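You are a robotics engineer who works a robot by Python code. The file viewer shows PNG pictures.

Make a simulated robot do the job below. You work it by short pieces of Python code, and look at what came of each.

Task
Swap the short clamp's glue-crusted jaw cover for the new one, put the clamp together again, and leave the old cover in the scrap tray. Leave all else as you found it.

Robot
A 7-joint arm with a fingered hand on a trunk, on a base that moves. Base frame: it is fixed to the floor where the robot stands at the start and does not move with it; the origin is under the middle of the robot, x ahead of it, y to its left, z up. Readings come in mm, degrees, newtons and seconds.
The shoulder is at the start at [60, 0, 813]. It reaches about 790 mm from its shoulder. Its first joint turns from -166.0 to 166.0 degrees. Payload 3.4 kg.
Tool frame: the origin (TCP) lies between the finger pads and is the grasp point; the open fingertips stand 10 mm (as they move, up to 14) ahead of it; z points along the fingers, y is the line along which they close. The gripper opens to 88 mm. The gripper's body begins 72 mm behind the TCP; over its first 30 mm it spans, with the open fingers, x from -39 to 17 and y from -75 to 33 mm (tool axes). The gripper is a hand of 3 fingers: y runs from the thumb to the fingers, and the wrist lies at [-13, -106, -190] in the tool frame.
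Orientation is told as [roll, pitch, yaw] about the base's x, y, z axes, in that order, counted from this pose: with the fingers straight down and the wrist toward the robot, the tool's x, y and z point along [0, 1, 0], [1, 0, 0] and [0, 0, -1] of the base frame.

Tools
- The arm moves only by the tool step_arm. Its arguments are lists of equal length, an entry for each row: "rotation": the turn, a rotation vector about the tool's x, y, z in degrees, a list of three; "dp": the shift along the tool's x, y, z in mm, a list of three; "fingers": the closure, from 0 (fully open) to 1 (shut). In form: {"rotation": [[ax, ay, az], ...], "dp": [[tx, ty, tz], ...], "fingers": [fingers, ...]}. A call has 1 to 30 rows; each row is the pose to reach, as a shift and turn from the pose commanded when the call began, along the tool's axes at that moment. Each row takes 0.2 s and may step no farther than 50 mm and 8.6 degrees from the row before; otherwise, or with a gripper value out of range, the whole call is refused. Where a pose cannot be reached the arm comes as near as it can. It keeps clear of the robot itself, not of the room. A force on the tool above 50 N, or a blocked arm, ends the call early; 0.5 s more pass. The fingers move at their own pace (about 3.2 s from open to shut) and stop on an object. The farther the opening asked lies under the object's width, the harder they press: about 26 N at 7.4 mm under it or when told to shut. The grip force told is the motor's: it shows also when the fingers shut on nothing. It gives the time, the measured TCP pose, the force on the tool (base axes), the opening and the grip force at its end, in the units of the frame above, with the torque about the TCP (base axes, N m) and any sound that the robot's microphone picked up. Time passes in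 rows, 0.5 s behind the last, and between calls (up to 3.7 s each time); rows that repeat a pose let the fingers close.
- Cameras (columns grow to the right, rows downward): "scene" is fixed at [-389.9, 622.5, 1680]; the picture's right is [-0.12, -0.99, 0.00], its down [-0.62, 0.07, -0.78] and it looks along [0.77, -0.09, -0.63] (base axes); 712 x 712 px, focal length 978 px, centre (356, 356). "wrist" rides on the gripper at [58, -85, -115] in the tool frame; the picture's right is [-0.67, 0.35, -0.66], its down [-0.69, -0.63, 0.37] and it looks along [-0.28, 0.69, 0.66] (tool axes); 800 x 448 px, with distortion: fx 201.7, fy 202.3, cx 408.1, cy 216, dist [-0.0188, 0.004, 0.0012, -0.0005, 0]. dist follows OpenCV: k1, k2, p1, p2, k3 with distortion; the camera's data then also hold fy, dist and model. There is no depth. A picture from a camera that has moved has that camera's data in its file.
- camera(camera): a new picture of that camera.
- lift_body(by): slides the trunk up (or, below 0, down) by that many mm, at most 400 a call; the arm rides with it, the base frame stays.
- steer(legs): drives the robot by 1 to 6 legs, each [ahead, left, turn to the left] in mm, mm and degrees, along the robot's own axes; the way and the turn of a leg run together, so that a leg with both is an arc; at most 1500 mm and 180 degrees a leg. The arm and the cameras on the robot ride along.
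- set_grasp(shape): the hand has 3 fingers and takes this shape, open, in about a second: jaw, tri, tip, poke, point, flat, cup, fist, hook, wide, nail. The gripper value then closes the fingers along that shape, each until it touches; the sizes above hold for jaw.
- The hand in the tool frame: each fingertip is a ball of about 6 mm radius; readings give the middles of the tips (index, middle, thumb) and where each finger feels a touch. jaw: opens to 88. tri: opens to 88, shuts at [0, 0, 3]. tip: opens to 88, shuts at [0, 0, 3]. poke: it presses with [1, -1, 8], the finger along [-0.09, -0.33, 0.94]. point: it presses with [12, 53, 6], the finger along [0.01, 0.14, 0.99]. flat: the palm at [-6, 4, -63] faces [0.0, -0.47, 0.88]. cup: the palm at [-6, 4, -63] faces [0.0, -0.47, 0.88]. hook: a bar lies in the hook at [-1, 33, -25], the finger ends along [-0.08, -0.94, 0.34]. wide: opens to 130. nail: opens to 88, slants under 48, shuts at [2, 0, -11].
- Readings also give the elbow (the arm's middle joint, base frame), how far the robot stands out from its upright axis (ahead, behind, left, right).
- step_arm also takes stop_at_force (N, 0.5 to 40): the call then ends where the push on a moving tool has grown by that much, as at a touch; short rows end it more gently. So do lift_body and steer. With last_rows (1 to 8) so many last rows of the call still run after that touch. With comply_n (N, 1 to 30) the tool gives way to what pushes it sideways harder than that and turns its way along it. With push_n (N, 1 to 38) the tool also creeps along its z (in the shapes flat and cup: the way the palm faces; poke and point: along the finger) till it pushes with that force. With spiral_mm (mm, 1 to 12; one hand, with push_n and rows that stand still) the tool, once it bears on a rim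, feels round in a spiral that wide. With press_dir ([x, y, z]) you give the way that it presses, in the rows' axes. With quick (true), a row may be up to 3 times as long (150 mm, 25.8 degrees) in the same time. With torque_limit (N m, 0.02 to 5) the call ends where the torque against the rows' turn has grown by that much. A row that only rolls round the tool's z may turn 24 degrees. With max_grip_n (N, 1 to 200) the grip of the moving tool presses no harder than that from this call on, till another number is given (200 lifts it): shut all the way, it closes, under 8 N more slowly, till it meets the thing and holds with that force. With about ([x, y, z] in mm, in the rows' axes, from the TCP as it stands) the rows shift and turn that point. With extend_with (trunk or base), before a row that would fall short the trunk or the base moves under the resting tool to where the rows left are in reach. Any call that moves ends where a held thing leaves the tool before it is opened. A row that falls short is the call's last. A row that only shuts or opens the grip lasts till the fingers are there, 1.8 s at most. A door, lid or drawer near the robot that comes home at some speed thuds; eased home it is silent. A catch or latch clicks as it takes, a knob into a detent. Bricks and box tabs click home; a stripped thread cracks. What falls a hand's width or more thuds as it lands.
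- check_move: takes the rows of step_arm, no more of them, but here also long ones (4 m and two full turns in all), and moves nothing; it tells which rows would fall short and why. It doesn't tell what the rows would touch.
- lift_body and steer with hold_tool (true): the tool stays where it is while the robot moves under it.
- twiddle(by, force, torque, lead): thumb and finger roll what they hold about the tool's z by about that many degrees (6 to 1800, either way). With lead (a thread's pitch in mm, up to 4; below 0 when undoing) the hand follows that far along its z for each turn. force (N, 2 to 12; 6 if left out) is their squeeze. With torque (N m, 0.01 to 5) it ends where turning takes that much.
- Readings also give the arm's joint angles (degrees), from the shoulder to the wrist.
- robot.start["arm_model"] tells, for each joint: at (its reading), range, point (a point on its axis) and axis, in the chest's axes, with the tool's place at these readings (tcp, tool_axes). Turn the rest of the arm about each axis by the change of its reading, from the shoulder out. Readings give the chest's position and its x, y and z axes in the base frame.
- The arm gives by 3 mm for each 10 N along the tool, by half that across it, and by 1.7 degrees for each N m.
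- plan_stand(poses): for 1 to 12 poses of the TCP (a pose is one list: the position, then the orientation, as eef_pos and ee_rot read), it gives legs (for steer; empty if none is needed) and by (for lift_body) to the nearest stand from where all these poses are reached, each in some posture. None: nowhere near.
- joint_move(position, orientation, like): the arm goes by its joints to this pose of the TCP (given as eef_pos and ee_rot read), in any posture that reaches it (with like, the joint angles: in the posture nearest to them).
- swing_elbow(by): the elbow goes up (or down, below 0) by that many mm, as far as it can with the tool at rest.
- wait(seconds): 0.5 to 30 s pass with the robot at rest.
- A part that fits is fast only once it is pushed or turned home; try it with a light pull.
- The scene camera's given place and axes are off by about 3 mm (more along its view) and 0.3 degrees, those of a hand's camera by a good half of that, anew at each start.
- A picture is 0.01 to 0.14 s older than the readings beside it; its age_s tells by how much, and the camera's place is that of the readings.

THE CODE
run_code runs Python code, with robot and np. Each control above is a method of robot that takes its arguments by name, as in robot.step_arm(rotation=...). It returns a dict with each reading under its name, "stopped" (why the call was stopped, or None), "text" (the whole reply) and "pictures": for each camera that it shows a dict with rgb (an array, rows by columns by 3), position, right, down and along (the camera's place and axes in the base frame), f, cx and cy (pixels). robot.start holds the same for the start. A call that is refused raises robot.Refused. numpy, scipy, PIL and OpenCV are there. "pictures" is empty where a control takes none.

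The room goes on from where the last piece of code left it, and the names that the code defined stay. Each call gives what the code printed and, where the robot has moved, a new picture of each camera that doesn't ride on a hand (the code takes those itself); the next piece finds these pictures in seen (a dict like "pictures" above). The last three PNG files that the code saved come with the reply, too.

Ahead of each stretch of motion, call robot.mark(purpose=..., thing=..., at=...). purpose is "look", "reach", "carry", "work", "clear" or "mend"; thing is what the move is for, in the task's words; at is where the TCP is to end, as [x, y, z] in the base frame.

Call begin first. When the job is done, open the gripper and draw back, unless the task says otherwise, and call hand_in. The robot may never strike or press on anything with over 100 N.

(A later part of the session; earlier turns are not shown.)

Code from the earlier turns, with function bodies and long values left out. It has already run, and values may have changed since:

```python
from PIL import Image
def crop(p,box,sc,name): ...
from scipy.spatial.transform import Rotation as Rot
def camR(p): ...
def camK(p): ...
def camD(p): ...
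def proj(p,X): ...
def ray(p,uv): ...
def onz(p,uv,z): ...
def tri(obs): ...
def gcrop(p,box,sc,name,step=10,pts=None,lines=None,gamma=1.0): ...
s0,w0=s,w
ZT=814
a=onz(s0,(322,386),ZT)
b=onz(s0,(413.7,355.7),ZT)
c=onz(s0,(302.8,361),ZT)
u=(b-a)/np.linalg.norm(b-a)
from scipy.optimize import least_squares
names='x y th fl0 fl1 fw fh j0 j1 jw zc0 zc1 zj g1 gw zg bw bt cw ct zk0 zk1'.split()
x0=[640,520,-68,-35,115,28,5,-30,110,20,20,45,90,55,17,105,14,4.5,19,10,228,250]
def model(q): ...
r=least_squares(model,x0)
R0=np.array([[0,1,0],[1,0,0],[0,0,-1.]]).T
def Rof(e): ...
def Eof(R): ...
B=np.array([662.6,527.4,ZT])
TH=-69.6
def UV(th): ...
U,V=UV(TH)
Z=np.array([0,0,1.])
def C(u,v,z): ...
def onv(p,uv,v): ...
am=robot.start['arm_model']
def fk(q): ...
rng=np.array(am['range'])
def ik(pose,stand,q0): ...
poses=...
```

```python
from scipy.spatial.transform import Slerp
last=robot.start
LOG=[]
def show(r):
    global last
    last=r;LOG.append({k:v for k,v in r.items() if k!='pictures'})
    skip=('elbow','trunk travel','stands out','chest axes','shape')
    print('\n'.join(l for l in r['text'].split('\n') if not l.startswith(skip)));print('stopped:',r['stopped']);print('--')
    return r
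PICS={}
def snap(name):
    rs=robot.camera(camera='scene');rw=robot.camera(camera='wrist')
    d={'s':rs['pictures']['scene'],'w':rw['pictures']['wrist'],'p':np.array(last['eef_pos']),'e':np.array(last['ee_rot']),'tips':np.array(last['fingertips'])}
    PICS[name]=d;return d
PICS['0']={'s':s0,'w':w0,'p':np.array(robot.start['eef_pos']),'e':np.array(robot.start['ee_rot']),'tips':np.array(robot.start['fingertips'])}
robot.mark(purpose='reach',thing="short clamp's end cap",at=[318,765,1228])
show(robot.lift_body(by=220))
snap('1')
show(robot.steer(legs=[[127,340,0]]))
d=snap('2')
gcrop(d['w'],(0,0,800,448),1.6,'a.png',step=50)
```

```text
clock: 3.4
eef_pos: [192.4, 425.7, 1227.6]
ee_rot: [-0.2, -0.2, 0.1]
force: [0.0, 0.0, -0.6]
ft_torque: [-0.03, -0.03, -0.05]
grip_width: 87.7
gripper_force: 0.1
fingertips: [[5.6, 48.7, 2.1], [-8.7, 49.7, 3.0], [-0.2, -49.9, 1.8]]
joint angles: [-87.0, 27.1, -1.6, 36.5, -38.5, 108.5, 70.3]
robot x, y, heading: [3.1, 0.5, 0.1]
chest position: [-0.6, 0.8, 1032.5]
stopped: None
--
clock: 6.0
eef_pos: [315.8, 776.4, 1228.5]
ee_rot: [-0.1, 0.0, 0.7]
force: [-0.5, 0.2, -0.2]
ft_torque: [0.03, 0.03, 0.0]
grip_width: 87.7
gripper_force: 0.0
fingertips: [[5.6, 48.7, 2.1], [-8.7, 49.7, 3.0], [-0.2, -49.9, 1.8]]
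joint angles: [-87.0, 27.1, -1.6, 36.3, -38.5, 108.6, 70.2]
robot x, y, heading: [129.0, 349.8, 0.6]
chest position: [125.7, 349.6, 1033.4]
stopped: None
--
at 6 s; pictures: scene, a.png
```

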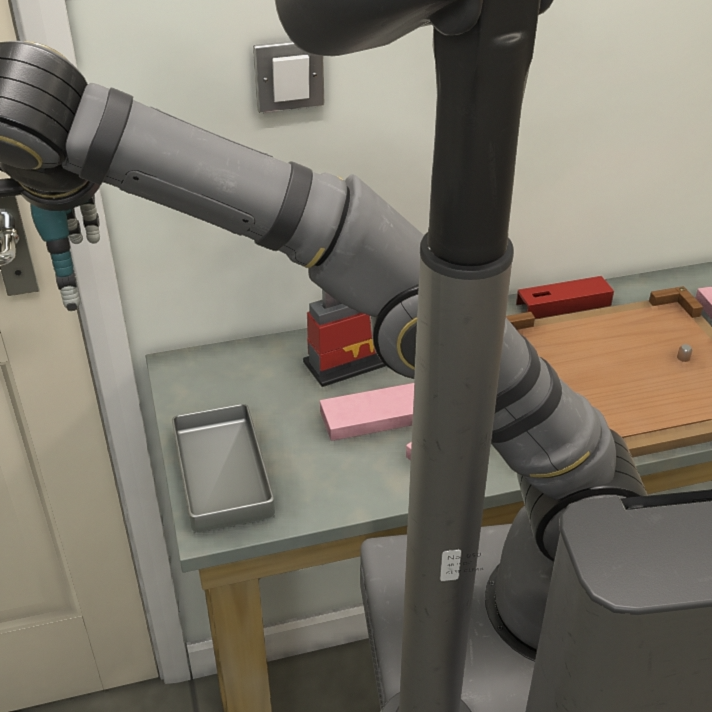

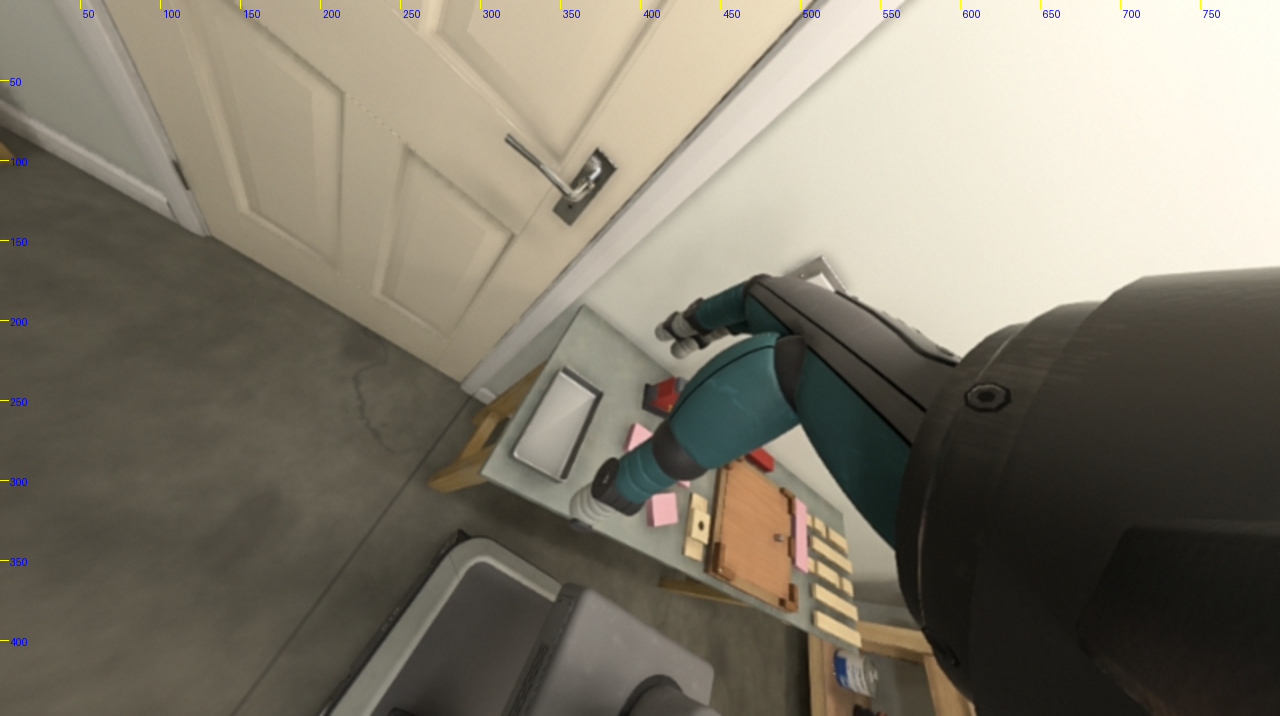

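```python
CMD={'p':np.array(last['eef_pos']),'R':Rof(last['ee_rot']),'f':0.0}
def sync():
    CMD['p']=np.array(last['eef_pos']);CMD['R']=Rof(last['ee_rot'])
def fw(w): return float(np.clip(1-w/88.,0,1))
def plan(wps,v=40,acc=12,rnd=30,vr=6.5):
    # wps: list of (pos, R or None, f or None)
    P=[CMD['p']];Rs=[CMD['R']];F=[CMD['f']]
    for p,R,f in wps:
        P.append(np.array(p,float));Rs.append(Rs[-1] if R is None else R);F.append(F[-1] if f is None else f)
    P=np.array(P)
    L=np.array([max(np.linalg.norm(P[i+1]-P[i]),np.degrees(Rot.from_matrix(Rs[i].T@Rs[i+1]).magnitude())*v/vr,1e-3) for i in range(len(P)-1)])
    S=np.r_[0,np.cumsum(L)];sl=Slerp(S,Rot.from_matrix(np.array(Rs)))
    lin=lambda s:np.array([np.interp(s,S,P[:,k]) for k in range(3)])
    def pos(s):
        for i in range(1,len(P)-1):
            r=min(rnd[i-1] if hasattr(rnd,'__len__') else rnd,L[i-1]/2,L[i]/2)
            if r>0 and abs(s-S[i])<r:
                t=(s-S[i]+r)/(2*r);return (1-t)**2*lin(S[i]-r)+2*t*(1-t)*P[i]+t*t*lin(S[i]+r)
        return lin(s)
    for n in range(1,200):
        st=np.array([min(v,acc*(i+1),acc*(n-i)*0.7) for i in range(n)],float)
        if st.sum()>=S[-1]:break
    ss=np.minimum(np.cumsum(st)*S[-1]/st.sum(),S[-1])
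    return [(pos(s),sl(s).as_matrix(),float(np.interp(s,S,F))) for s in ss]
def rows(T):
    p,R=CMD['p'],CMD['R']
    return dict(rotation=[Rot.from_matrix(R.T@t[1]).as_rotvec(degrees=True).tolist() for t in T],dp=[(R.T@(t[0]-p)).tolist() for t in T],fingers=[t[2] for t in T])
def run(T,**kw):
    r=robot.step_arm(**rows(T),**kw);show(r)
    CMD['p'],CMD['R'],CMD['f']=np.array(T[-1][0]),T[-1][1],T[-1][2]
    if r['stopped']: sync()
    else: print('meas-cmd',np.array(r['eef_pos'])-CMD['p'],np.round(np.array(r['ee_rot'])-Eof(CMD['R']),2))
    return r
def chk(T): print(len(T),robot.check_move(**rows(T))['text'])
RC=Rof([0,0,20.4])
T=plan([(C(-30,-80,300),RC,fw(56))],v=45)
chk(T)
robot.mark(purpose='reach',thing="short clamp's end cap",at=C(0,0,241).tolist())
run(T)
d=snap('3')
gcrop(d['w'],(0,0,800,448),1.6,'a.png',step=50)
gcrop(d['w'],(300,130,480,290),6,'b.png',step=10,gamma=.7)
```

```text
13 every row is in reach
fingertips at the last pose, as now bent (base frame): [[621.0, 547.0, 1112.0], [627.0, 535.0, 1111.0], [530.0, 508.0, 1113.0]]
clock: 9.2
eef_pos: [575.7, 527.0, 1114.2]
ee_rot: [-0.2, -0.1, 20.3]
force: [-0.1, 0.5, -0.3]
ft_torque: [-0.01, -0.05, -0.02]
grip_width: 54.9
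gripper_force: 0.0
fingertips: [[4.4, 33.8, 3.5], [-8.7, 34.3, 3.1], [0.2, -33.6, 3.3]]
joint angles: [-59.4, -6.7, -33.6, 100.3, -9.1, 48.7, 8.7]
joints allow a turn about the tool's z of: [110.0, -100.0]
robot x, y, heading: [128.9, 349.7, 0.6]
chest position: [126.7, 349.7, 1032.4]
stopped: None
--
meas-cmd [-1.5 -0.6  0.2] [-0.2 -0.1 -0.1]
at 9 s; pictures: scene, a.png, b.png
```

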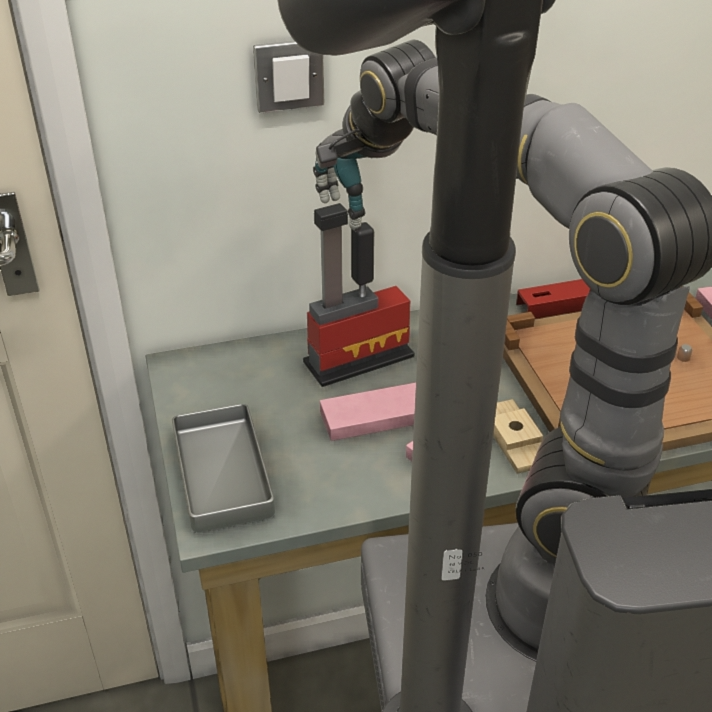

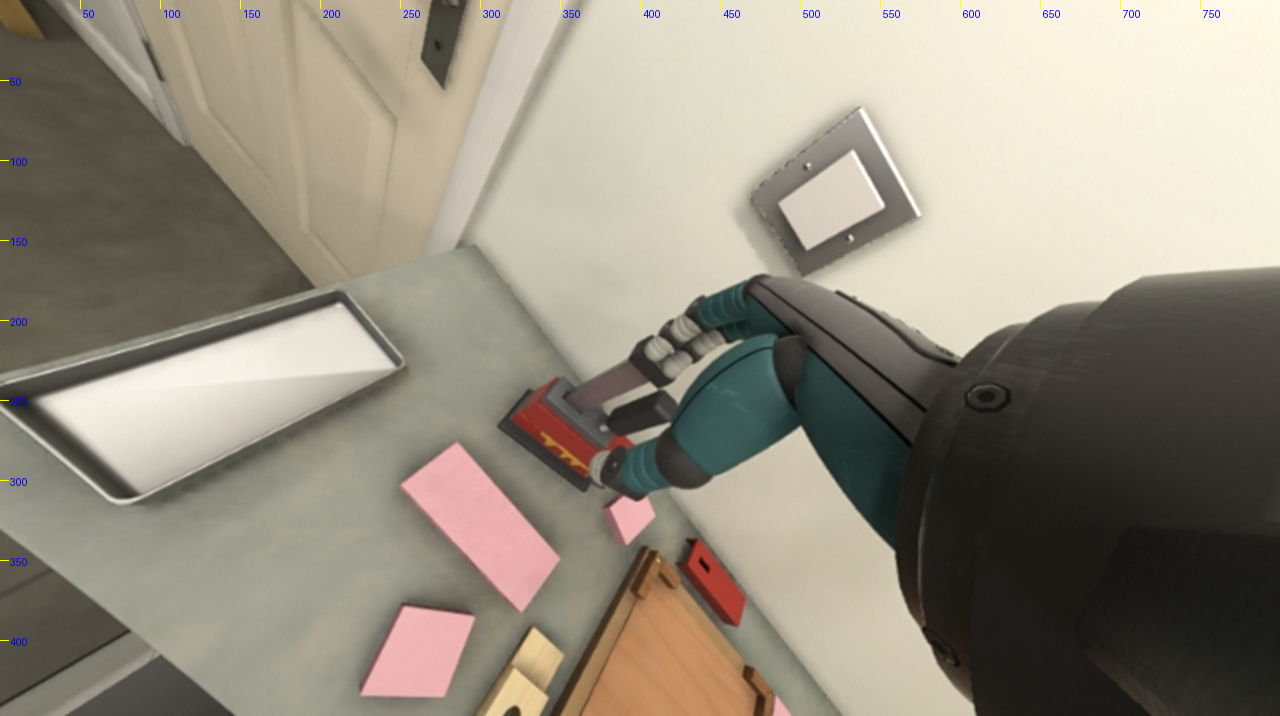

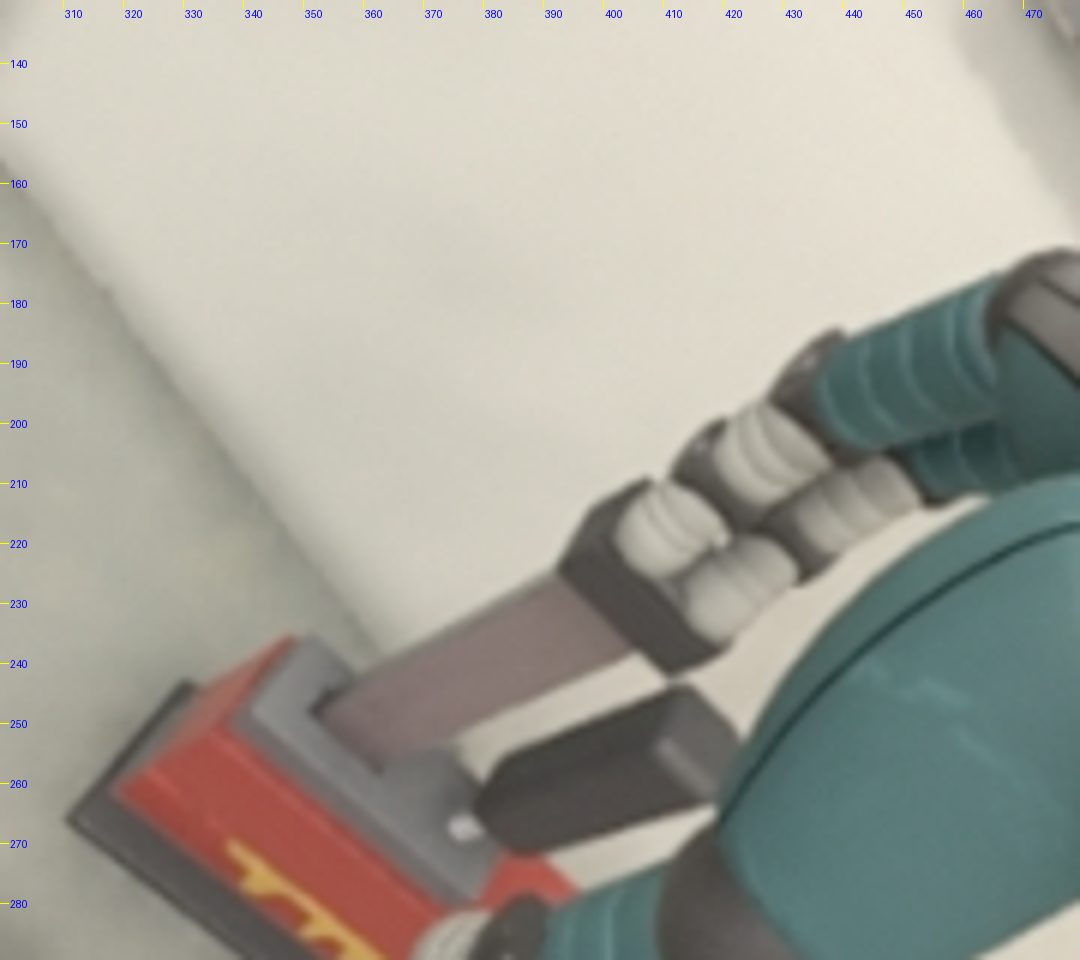

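```python
def boxl(O,th,u0,u1,w,z0,z1):
    U_,V_=UV(th);c=lambda u,v,z:O+u*U_+v*V_+z*Z
    L=[]
    for z in (z0,z1): L.append([c(u0,-w,z),c(u1,-w,z),c(u1,w,z),c(u0,w,z),c(u0,-w,z)])
    for u in (u0,u1):
        for v in (-w,w): L.append([c(u,v,z0),c(u,v,z1)])
    return L
def clampL(O,th): return boxl(O,th,-32.5,111.9,30.7,0,6.2)+boxl(O,th,-28.9,108.4,19.8,18.1,91.6)+boxl(O,th,-28,60.4,15.3,91.6,108.5)+boxl(O,th,-18.1,18.1,10.3,231.2,250.9)
def tipsW(d): return d['p']+d['tips']@Rof(d['e']).T
d=PICS['3']
gcrop(d['w'],(300,195,440,320),8,'a.png',lines=[proj(d['w'],l) for l in clampL(B,TH)],pts=proj(d['w'],tipsW(d)),gamma=.7)
gcrop(d['w'],(370,300,490,420),8,'b.png',gamma=.8)
gcrop(d['s'],(300,140,400,240),9,'c.png',pts=proj(d['s'],tipsW(d)),gamma=.8)
```

```text
at 9 s; pictures: a.png, b.png, c.png
```

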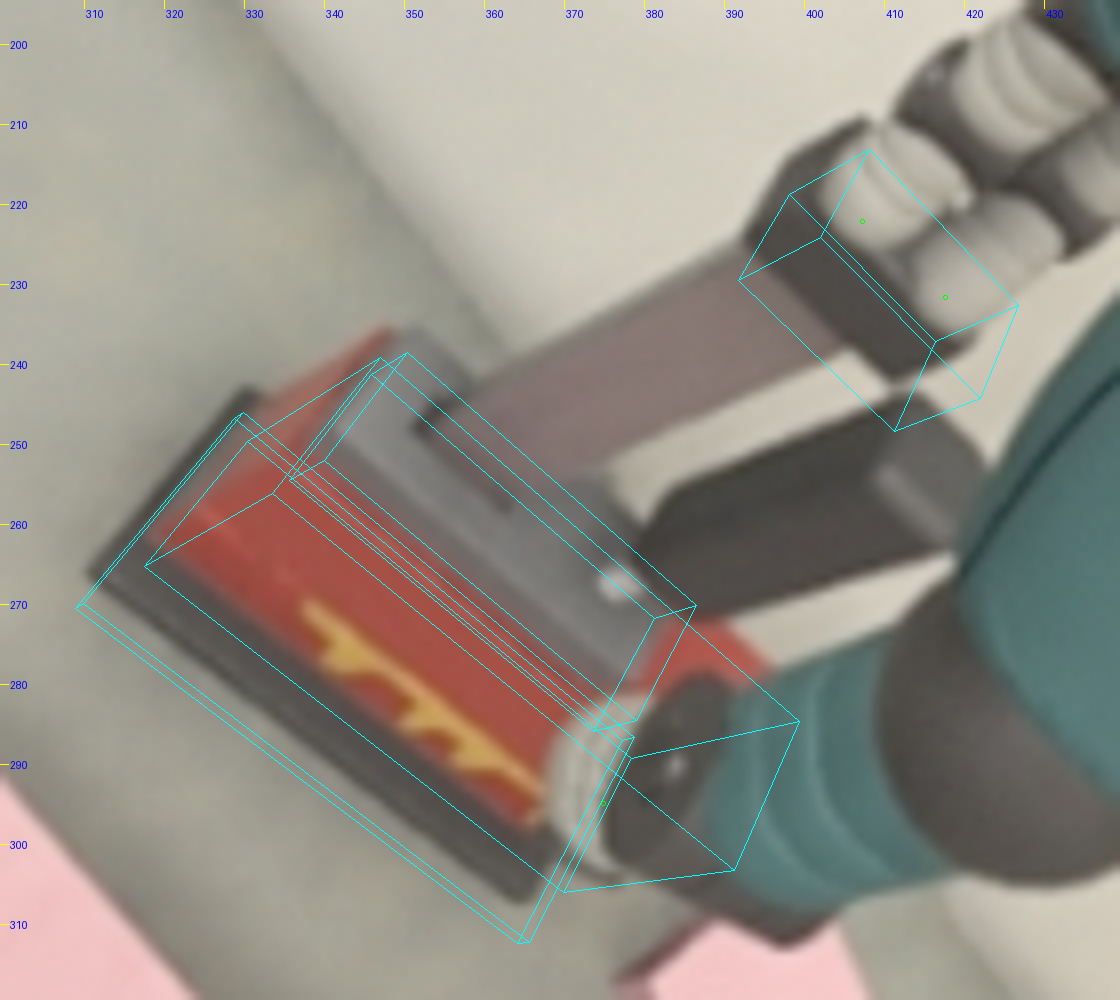

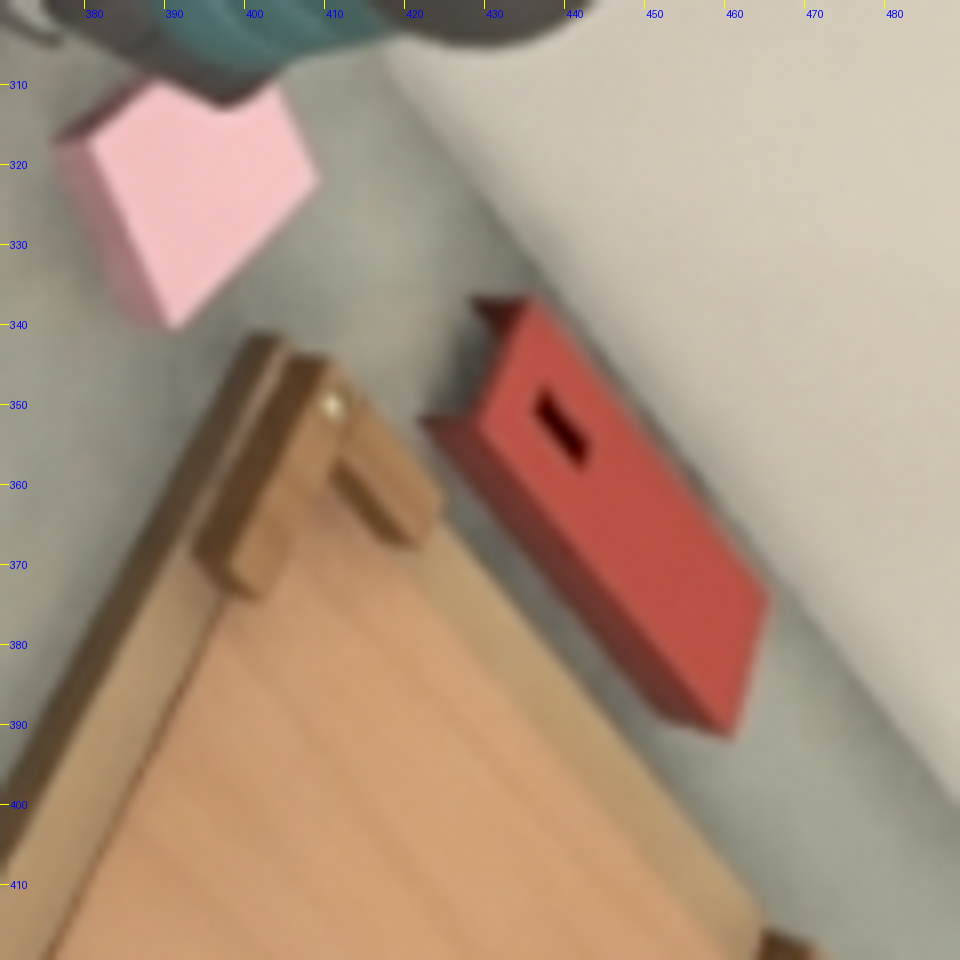

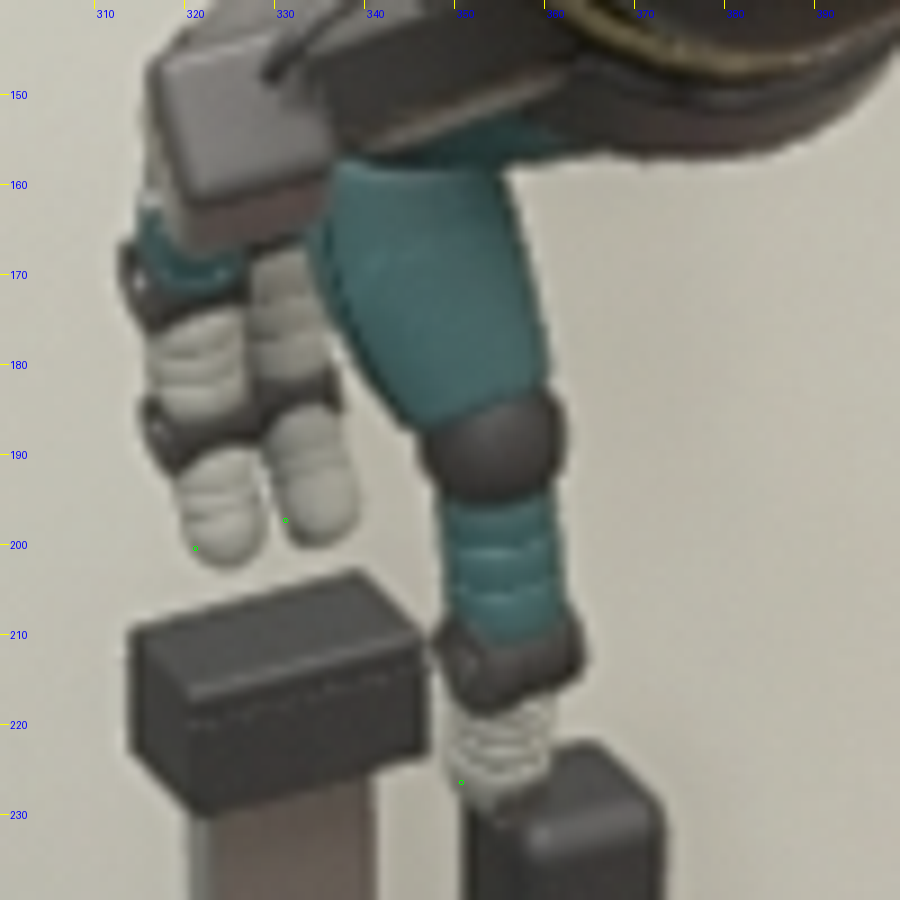

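```python
def multi(items,name,cols=2):
    ims=[]
    for i,it in enumerate(items):
        gcrop(it[0],it[1],it[2],f'/tmp/m{i}.jpg.bmp',**(it[3] if len(it)>3 else {}));ims.append(Image.open(f'/tmp/m{i}.jpg.bmp').copy())
    W=max(i.width for i in ims);H=max(i.height for i in ims);rws=(len(ims)+cols-1)//cols
    o=Image.new('RGB',(W*cols,H*rws))
    for k,i in enumerate(ims):o.paste(i,((k%cols)*W,(k//cols)*H))
    o.save(name)
d=PICS['3'];d0=PICS['0'];d2=PICS['2']
multi([(s0,(240,25,340,125),6),(d['w'],(460,60,580,180),5),(w0,(395,180,455,240),10,dict(pts=proj(w0,tipsW(d0)))),(d2['w'],(395,180,455,240),10,dict(pts=proj(d2['w'],tipsW(d2))))],'a.png')
multi([(s0,(310,370,480,490),4),(d['w'],(215,270,385,448),4),(w0,(355,110,455,205),6.8),(d2['s'],(40,210,120,320),6,dict(pts=proj(d2['s'],tipsW(d2))))],'b.png')
gcrop(PICS['1']['w'],(280,60,500,280),5,'c.png',lines=[proj(PICS['1']['w'],l) for l in clampL(B,TH)][:0],gamma=.8)
```

```text
at 9 s; pictures: a.png, b.png, c.png
```

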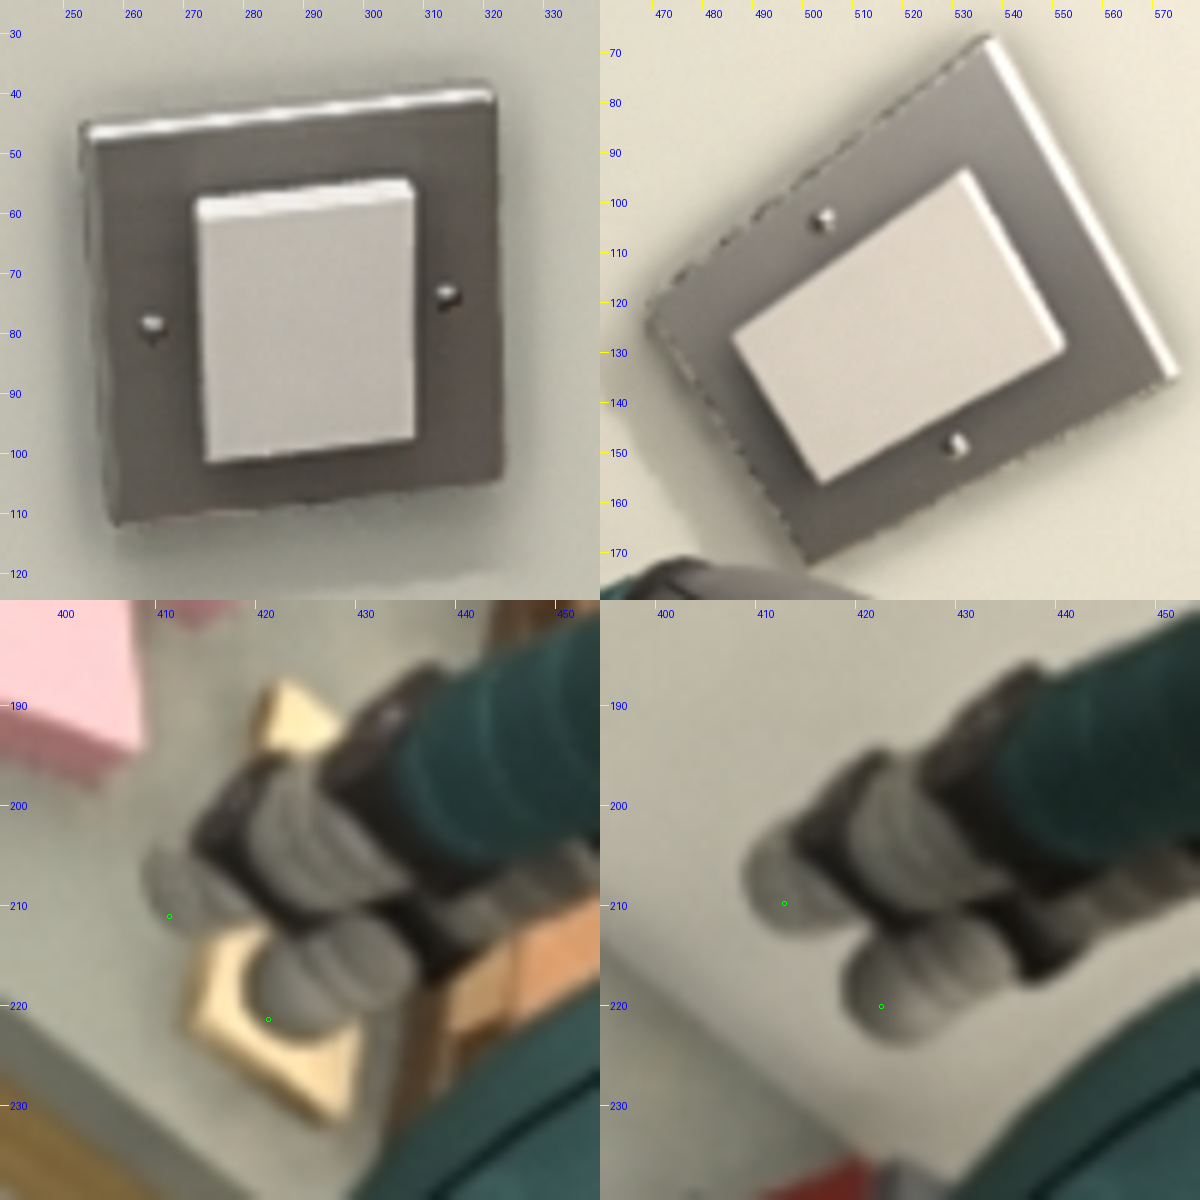

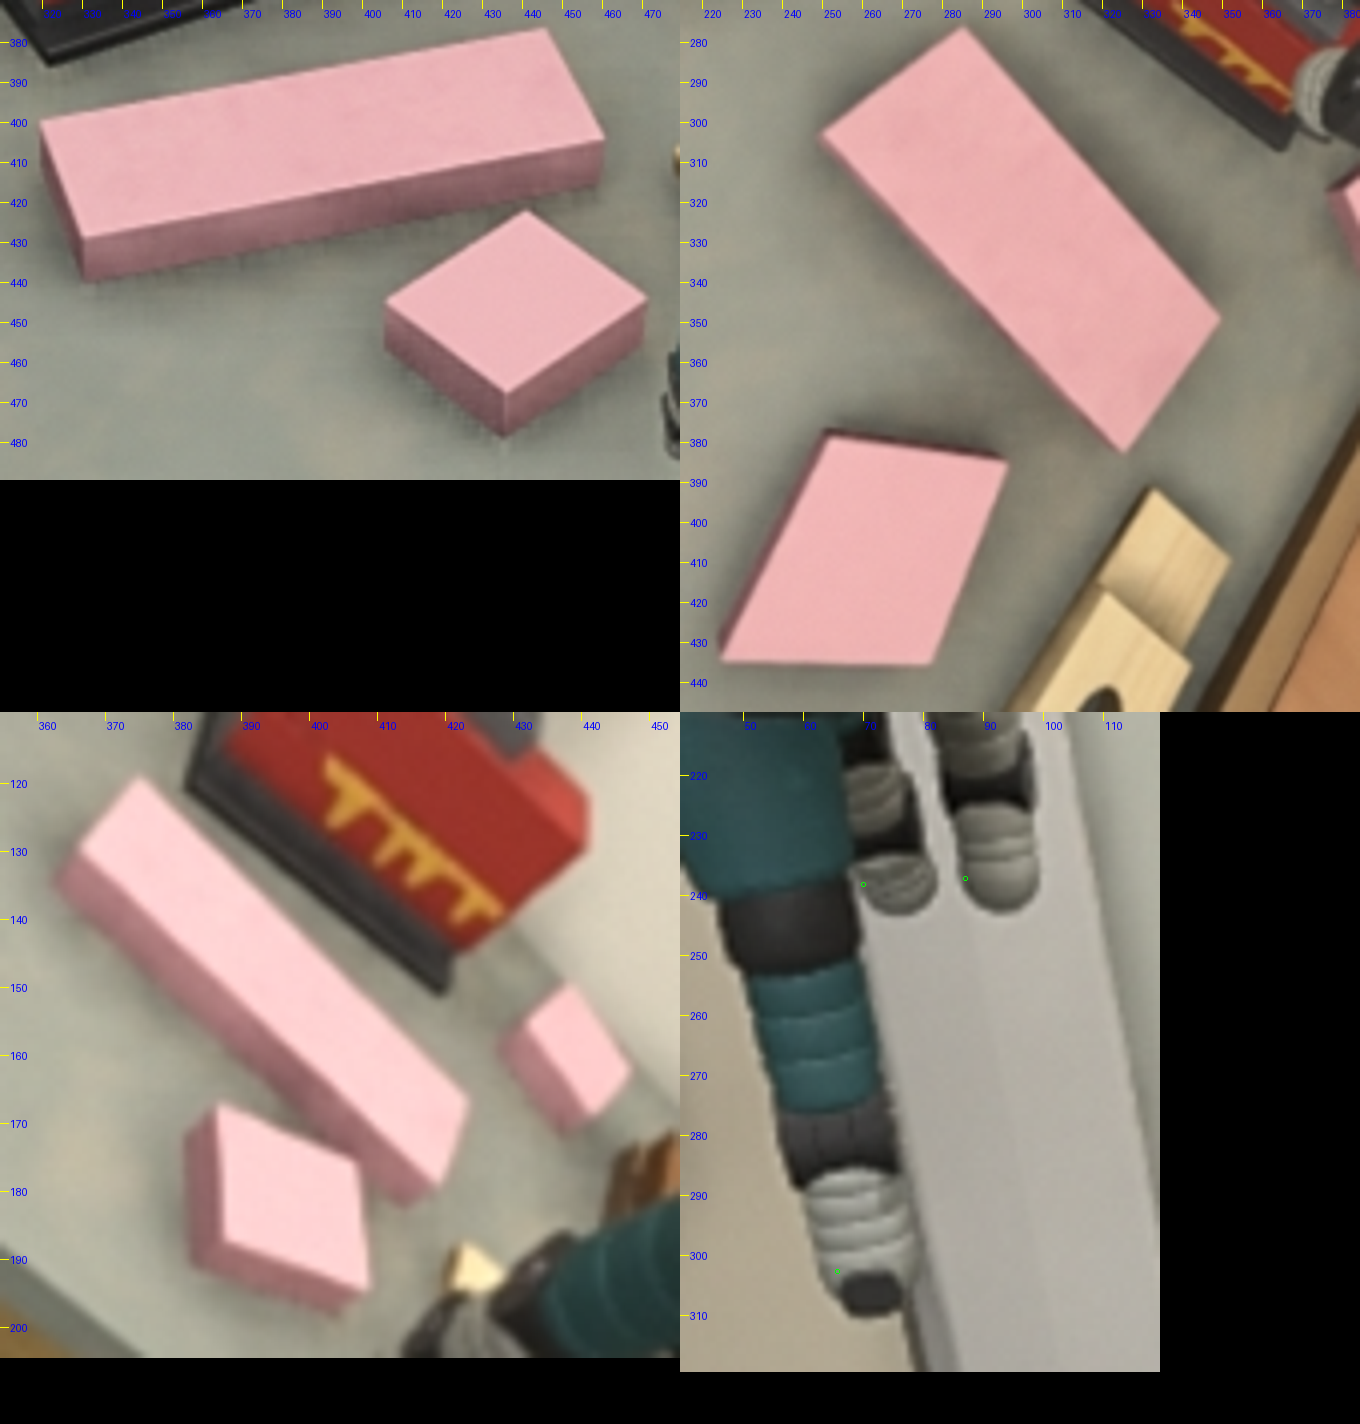

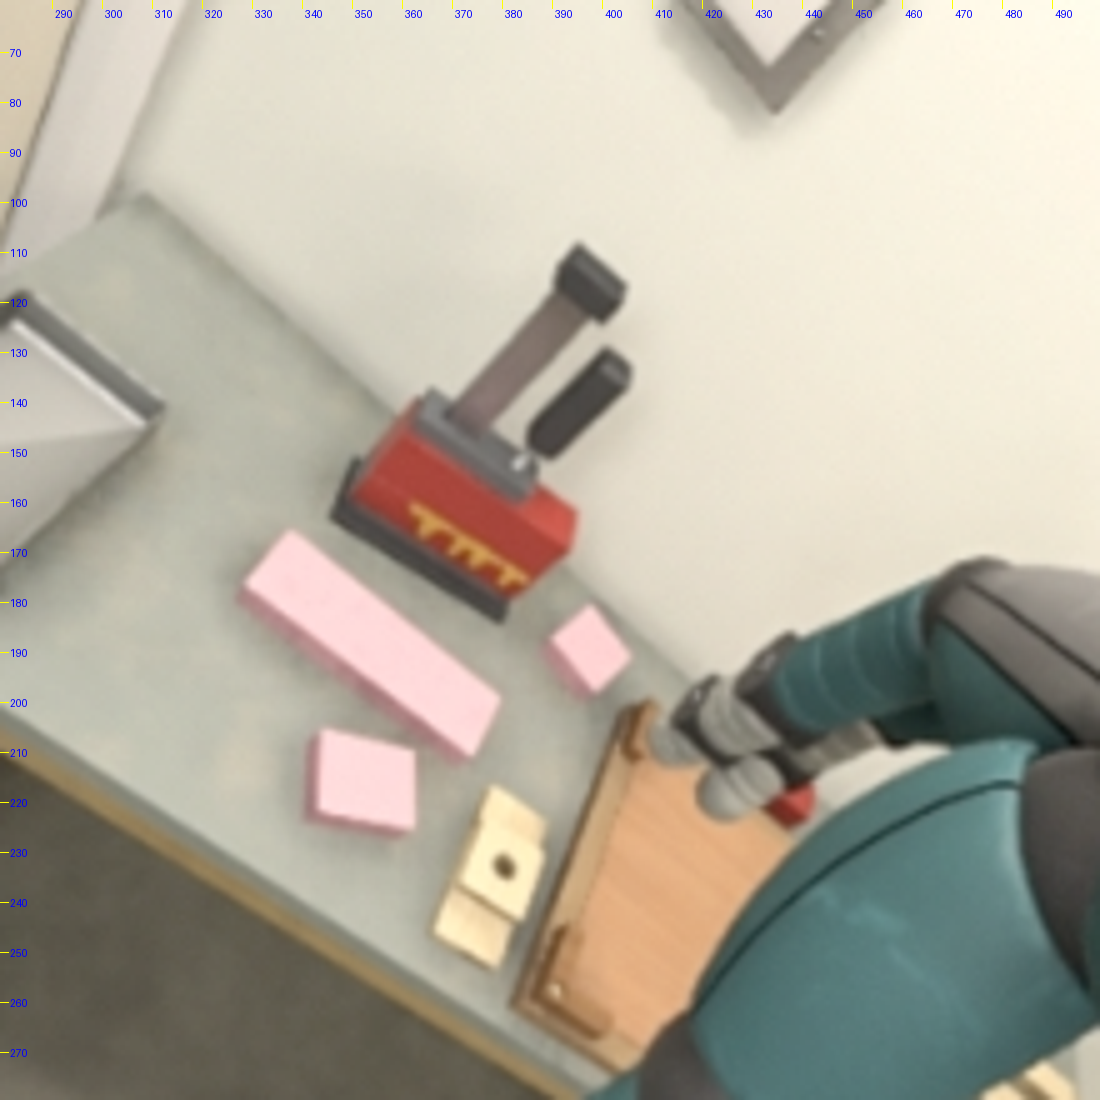

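```python
for k,d in PICS.items():
    R=Rof(d['e']);print(k,R.T@(d['w']['position']-d['p']),np.round(Rot.from_matrix(R.T@camR(d['w']).T).as_rotvec(degrees=True),2))
print(robot.camera(camera='wrist')['text'])
def corr(p,x):
    q=dict(p);R=camR(p);q['position']=p['position']+R.T@x[:3];R2=Rot.from_rotvec(np.radians(x[3:6])).as_matrix().T@R
    q['right'],q['down'],q['along']=R2;return q
LM={'swL':{'s':(264.8,79.2),'3':(504,103.3)},'swR':{'s':(314,74),'3':(531,148.3),'1':(443,66.3)},'swBL':{'s':(273.8,101.7),'3':(486,127)},'swBR':{'s':(308.8,97.2),'3':(504,156.5),'1':(433.3,73)},
'p1':{'s':(319.3,399.5),'3':(285.3,275.8),'0':(375,118.5),'1':(337.8,165)},'p2':{'s':(330.2,429),'3':(249.7,303),'0':(366,129.6),'1':(328.2,176.3)},
'p3':{'s':(460.7,404),'3':(325.3,383.2),'0':(419,179.5),'1':(373.8,211.2)},'p4':{'s':(445.7,376.2),'3':(350,349),'0':(423.8,167),'1':(380,199.3)},
'q1':{'s':(405.8,444.5),'3':(251.3,378),'0':(386.5,166.8),'1':(343.8,205)},'q2':{'s':(436,467.7),'3':(224.6,434.6),'0':(387.2,187),'1':(343,222.3)},
'q3':{'s':(471.5,444),'3':(277.3,435.7),'0':(409,195),'1':(362.6,225.8)},'q4':{'s':(441,421.7),'3':(296.5,385),'0':(407,175.5),'1':(362.6,209.5)},
'tFL':{'s':(179.5,559.5),'0':(215.7,78)}}
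CO=[ # view, (u,v,z) lambda, pixel
]
def clampobs(g):
    S=[((g.fl0,-g.fw,0),(322,386)),((g.fl1,-g.fw,0),(413.7,355.7)),((g.fl0,g.fw,0),(302.8,361)),((g.fl0,-g.fw,g.fh),(321.7,382.5)),((g.fl1,-g.fw,g.fh),(414,352.3)),((g.fl0,g.fw,g.fh),(302.6,357.5)),
    ((g.j0,-g.jw,g.zc0),(319.6,370.7)),((g.j1,-g.jw,g.zc0),(408.5,342)),((g.j0,-g.jw,g.zc1),(319.4,354.5)),((g.j1,-g.jw,g.zc1),(409,325.5)),
    ((g.j0,-g.jw,g.zj),(319.2,327.5)),((g.j1,-g.jw,g.zj),(410,300.2)),((g.j1,g.jw,g.zj),(395.6,285)),((g.j0,g.jw,g.zj),(306.4,311.6)),
    ((g.j0+1,-g.gw,g.zg),(318.7,315.3)),((g.g1,-g.gw,g.zg),(377.5,297.2)),((g.g1,g.gw,g.zg),(367,285.5)),((g.j0+1,g.gw,g.zg),(308.6,303)),((g.g1,-g.gw,g.zj),(377.4,307)),((g.j0+1,-g.gw,g.zj),(318.9,325)),
    ((-g.cw,-g.ct,g.zk1),(320.5,216.7)),((g.cw,-g.ct,g.zk1),(347.2,210)),((g.cw,g.ct,g.zk1),(339.4,202.3)),((-g.cw,g.ct,g.zk1),(313.6,209)),((-g.cw,-g.ct,g.zk0),(321,230.6)),((g.cw,-g.ct,g.zk0),(347.3,223.5)),((-g.cw,g.ct,g.zk0),(313.8,223)),
    ((-g.bw,-g.bt,g.zg),(325,307)),((g.bw,-g.bt,g.zg),(342,301.8))]
    W3=[((g.fl0,-g.fw,g.fh/2),(310.2,266)),((g.fl0,g.fw,g.fh),(330.3,242.7)),((g.fl1,-g.fw,0),(364.5,307.7)),((g.j0,-g.jw,g.zc0),(317.7,261.2)),((g.j0,-g.jw,g.zj),(334.5,251.5)),((g.j0,g.jw,g.zj),(347.7,235)),((g.j0+1,-g.gw,g.zg),(341,247.5)),((g.j0+1,g.gw,g.zg),(351.3,234.8)),
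    ((-g.cw,-g.ct,g.zk0),(391.8,224.3)),((g.cw,-g.ct,g.zk0),(411.5,242.8)),((-g.cw,g.ct,g.zk0),(398.2,213.8)),((-g.cw,g.ct,g.zk1),(407.3,208.7))]
    W0=[((g.j0,-g.jw,g.zj),(404.3,94)),((g.j1,-g.jw,g.zj),(441,129.5)),((g.fl0,-g.fw,0),(381.5,121)),((g.fl1,-g.fw,0),(419.5,151.5)),((-g.cw,-g.ct,g.zk0),(452,42)),((g.cw,-g.ct,g.zk0),(463,59.3)),((g.cw,-g.ct,g.zk1),(470.3,50.5))]
    W1=[((g.fl0,-g.fw,0),(345.3,162.7)),((g.fl1,-g.fw,0),(380,184.5)),((g.j1,g.jw,g.zj),(395.3,161.7)),((-g.cw,g.ct,g.zk1),(395,107.6)),((g.cw,g.ct,g.zk1),(405,116.7)),((g.cw,-g.ct,g.zk0),(400,124.5))]
    return {'s':S,'3':W3,'0':W0,'1':W1}
def ncobs(g):
    h=g.zc1-g.zc0
    S=[((g.j0,g.jw,h),(517.5,289)),((g.j0,-g.jw,h),(528.7,305)),((g.j1,-g.jw,h),(613.4,290.5)),((g.j1,g.jw,h),(601.3,275.3)),((g.j0,g.jw,0),(515.7,304.5)),((0,0,h),(541.2,293.7))]
    W3=[((g.j0,g.jw,h),(436.3,336.2)),((g.j0,-g.jw,h),(429.3,352.7)),((g.j1,-g.jw,h),(461,392.2)),((g.j1,g.jw,h),(465.8,374.3)),((g.j0,g.jw,0),(428,336.5)),((g.j0,-g.jw,0),(421.5,351.7)),((g.j1,-g.jw,0),(452.5,389.8)),((0,0,h),(439.8,353))]
    return {'s':S,'3':W3}
TIPS=[('3','s',0,(324.3,197.7)),('3','s',1,(334.5,195.3)),('3','s',2,(354.7,224)),('2','s',0,(75.8,237)),('2','s',1,(92.8,236.3)),('2','s',2,(70.8,302.5)),('2','w',0,(414.6,207.3)),('2','w',1,(424.5,218)),('0','w',0,(414.6,207.3)),('0','w',1,(424.5,218)),('1','w',0,(414.6,207.3)),('1','w',1,(424.5,218)),('3','w',0,(408.8,219)),('3','w',1,(419,229.7))]
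vs=['0','1','2','3']
def loc(O,th,L):
    U_,V_=UV(th);return np.array([O+l[0]*U_+l[1]*V_+l[2]*Z for l in L])
def ba(x,ret=False):
    xs,xw,xo=x[:6],x[6:12],x[12:15];xv=x[15:39].reshape(4,6);zt,nx,ny,nth=x[39:43];g=type('o',(),dict(zip(names,x[43:65])));pts=x[65:].reshape(-1,3)
    cams={'s':corr(s0,xs)}
    for i,k in enumerate(vs):
        cams[k]=corr(PICS[k]['w'],xw+xv[i])
    res=[xs/[3,3,6,.3,.3,.3],xw/[1.8,1.8,3,.18,.18,.18],xo/[2,2,1],(xv/[.5,.5,.5,.1,.1,.1]).ravel()]
    for k,c,i,uv in TIPS: res.append((proj(cams['s' if c=='s' else k],tipsW(PICS[k])[i])[0]-uv)/1.0)
    for k in '01': cams[k]['position']=cams[k]['position']+xo
    for X,(n,o) in zip(pts,LM.items()):
        for k,uv in o.items(): res.append((proj(cams[k],X)[0]-uv)/.4)
    for O,th,ob in ((np.array([g.x,g.y,zt]),g.th,clampobs(g)),(np.array([nx,ny,zt]),nth,ncobs(g))):
        for k,L in ob.items(): res.append(((proj(cams[k],loc(O,th,[l[0] for l in L]))-[l[1] for l in L])/.4).ravel())
    return np.concatenate(res)
x0=np.r_[np.zeros(39),814,761,206,-81.3,r.x if hasattr(r,'x') else 0,np.concatenate([tri([(s0 if k=='s' else PICS[k]['w'],uv) for k,uv in o.items()])[0] for o in LM.values()])]
rb=least_squares(ba,x0);x=rb.x;sd=np.sqrt(np.diag(np.linalg.inv(rb.jac.T@rb.jac)))
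np.set_printoptions(precision=2)
print('rms',np.sqrt(np.mean(rb.fun**2)),np.abs(rb.fun).max());print('scene',x[:6],'wrist',x[6:12],'odo',x[12:15]);print('zt,new',x[39:43],sd[39:43]);print(dict(zip(names,np.round(x[43:65],1).tolist())),sd[43:46])
print(dict(zip(LM,x[65:].reshape(-1,3))))
XS,XW=x[:6].copy(),x[6:12].copy()
```

```text
0 [  56.8  -82.6 -115.7] [-41.4  46.9 131. ]
1 [  56.9  -85.1 -115.8] [-41.4  46.7 131. ]
2 [  57.8  -84.4 -114.6] [-41.8  46.8 130.9]
3 [  57.5  -84.2 -114.5] [-41.6  46.8 130.7]
taken
rms 0.67735574983542 4.742736095491509
scene [-2.52 -1.58 -2.96 -0.2  -0.07 -0.03] wrist [-1.91  1.67  2.03 -0.16  0.07  0.03] odo [ 0.97 -1.44  0.15]
zt,new [802.62 771.55 206.24 -81.57] [2.29 2.69 1.32 0.25]
{'x': 671.5, 'y': 530.8, 'th': -69.6, 'fl0': -33.0, 'fl1': 113.4, 'fw': 30.9, 'fh': 6.4, 'j0': -29.4, 'j1': 109.3, 'jw': 20.6, 'zc0': 19.3, 'zc1': 47.6, 'zj': 93.1, 'g1': 61.0, 'gw': 15.4, 'zg': 110.3, 'bw': 12.7, 'bt': 3.5, 'cw': 18.6, 'ct': 10.3, 'zk0': 235.1, 'zk1': 254.4} [2.23 0.5  0.18]
{'swL': array([ 760.69,  600.66, 1193.27]), 'swR': array([ 767.54,  539.35, 1194.08]), 'swBL': array([ 760.03,  590.7 , 1164.15]), 'swBR': array([ 767.18,  546.73, 1164.31]), 'p1': array([581.55, 558.39, 822.77]), 'p2': array([523.61, 549.47, 821.72]), 'p3': array([550.24, 373.8 , 822.13]), 'p4': array([608.32, 382.45, 822.69]), 'q1': array([483.67, 458.56, 822.2 ]), 'q2': array([439.56, 427.12, 821.23]), 'q3': array([475.11, 375.11, 821.7 ]), 'q4': array([519.16, 406.54, 823.15]), 'tFL': array([353.99, 740.42, 797.21])}
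at 9 s; pictures: none, as the robot has not moved
```

```python
ZT=802.6;B=np.array([671.5,530.8,ZT]);G=type('o',(),dict(zip(names,x[43:65])))
def clampL(O,th,g=None):
    g=g or G
    return boxl(O,th,g.fl0,g.fl1,g.fw,0,g.fh)+boxl(O,th,g.j0,g.j1,g.jw,g.zc0,g.zj)+boxl(O,th,g.j0+1,g.g1,g.gw,g.zj,g.zg)+boxl(O,th,-g.cw,g.cw,g.ct,g.zk0,g.zk1)
RM=Rot.from_rotvec([-41.55,46.8,130.9],degrees=True).as_matrix();PM=np.array([57.5,-84.5,-115.1])
def camtcp(d):
    R=camR(d['w']).T@RM.T;return d['w']['position']-R@PM,Eof(R)
_snap=snap
def snap(n):
    d=_snap(n);d['cmd']=(CMD['p'].copy(),CMD['R'].copy());d['wc']=corr(d['w'],XW);d['sc']=corr(d['s'],XS)
    p,e=camtcp(d);print('cam-derived tcp - cmd',p-CMD['p'],e-Eof(CMD['R']));return d
robot.mark(purpose='reach',thing="short clamp's end cap",at=C(-1,0,247.5).tolist())
T=plan([(C(-1,0,295),RC,fw(50)),(C(-1,0,274),RC,fw(48))],v=35,rnd=18)
run(T)
d=snap('4')
multi([(d['w'],(320,185,450,315),6,dict(lines=[proj(d['wc'],l) for l in clampL(B,TH)],pts=proj(d['wc'],tipsW(d)),gamma=.7)),(d['s'],(290,150,390,280),6,dict(pts=proj(d['sc'],tipsW(d)),gamma=.8))],'a.png')
gcrop(d['w'],(270,215,420,365),7,'b.png',gamma=.7)
```

```text
clock: 11.6
eef_pos: [670.9, 531.9, 1078.7]
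ee_rot: [-0.1, -0.1, 20.2]
force: [0.1, -0.6, -0.4]
ft_torque: [-0.01, 0.01, 0.0]
grip_width: 48.3
gripper_force: 0.1
fingertips: [[4.9, 30.2, 3.1], [-9.2, 30.0, 2.9], [0.3, -30.9, 2.9]]
joint angles: [-50.6, 18.2, -40.8, 83.1, 20.0, 46.8, -13.7]
joints allow a turn about the tool's z of: [90.0, -80.0]
robot x, y, heading: [128.9, 349.7, 0.6]
chest position: [126.9, 349.9, 1032.4]
stopped: None
--
meas-cmd [-0.25  0.16  2.1 ] [-0.1 -0.1 -0.2]
cam-derived tcp - cmd [-0.13 -0.56  1.58] [-0.17 -0.07  0.06]
at 12 s; pictures: scene, a.png, b.png
```

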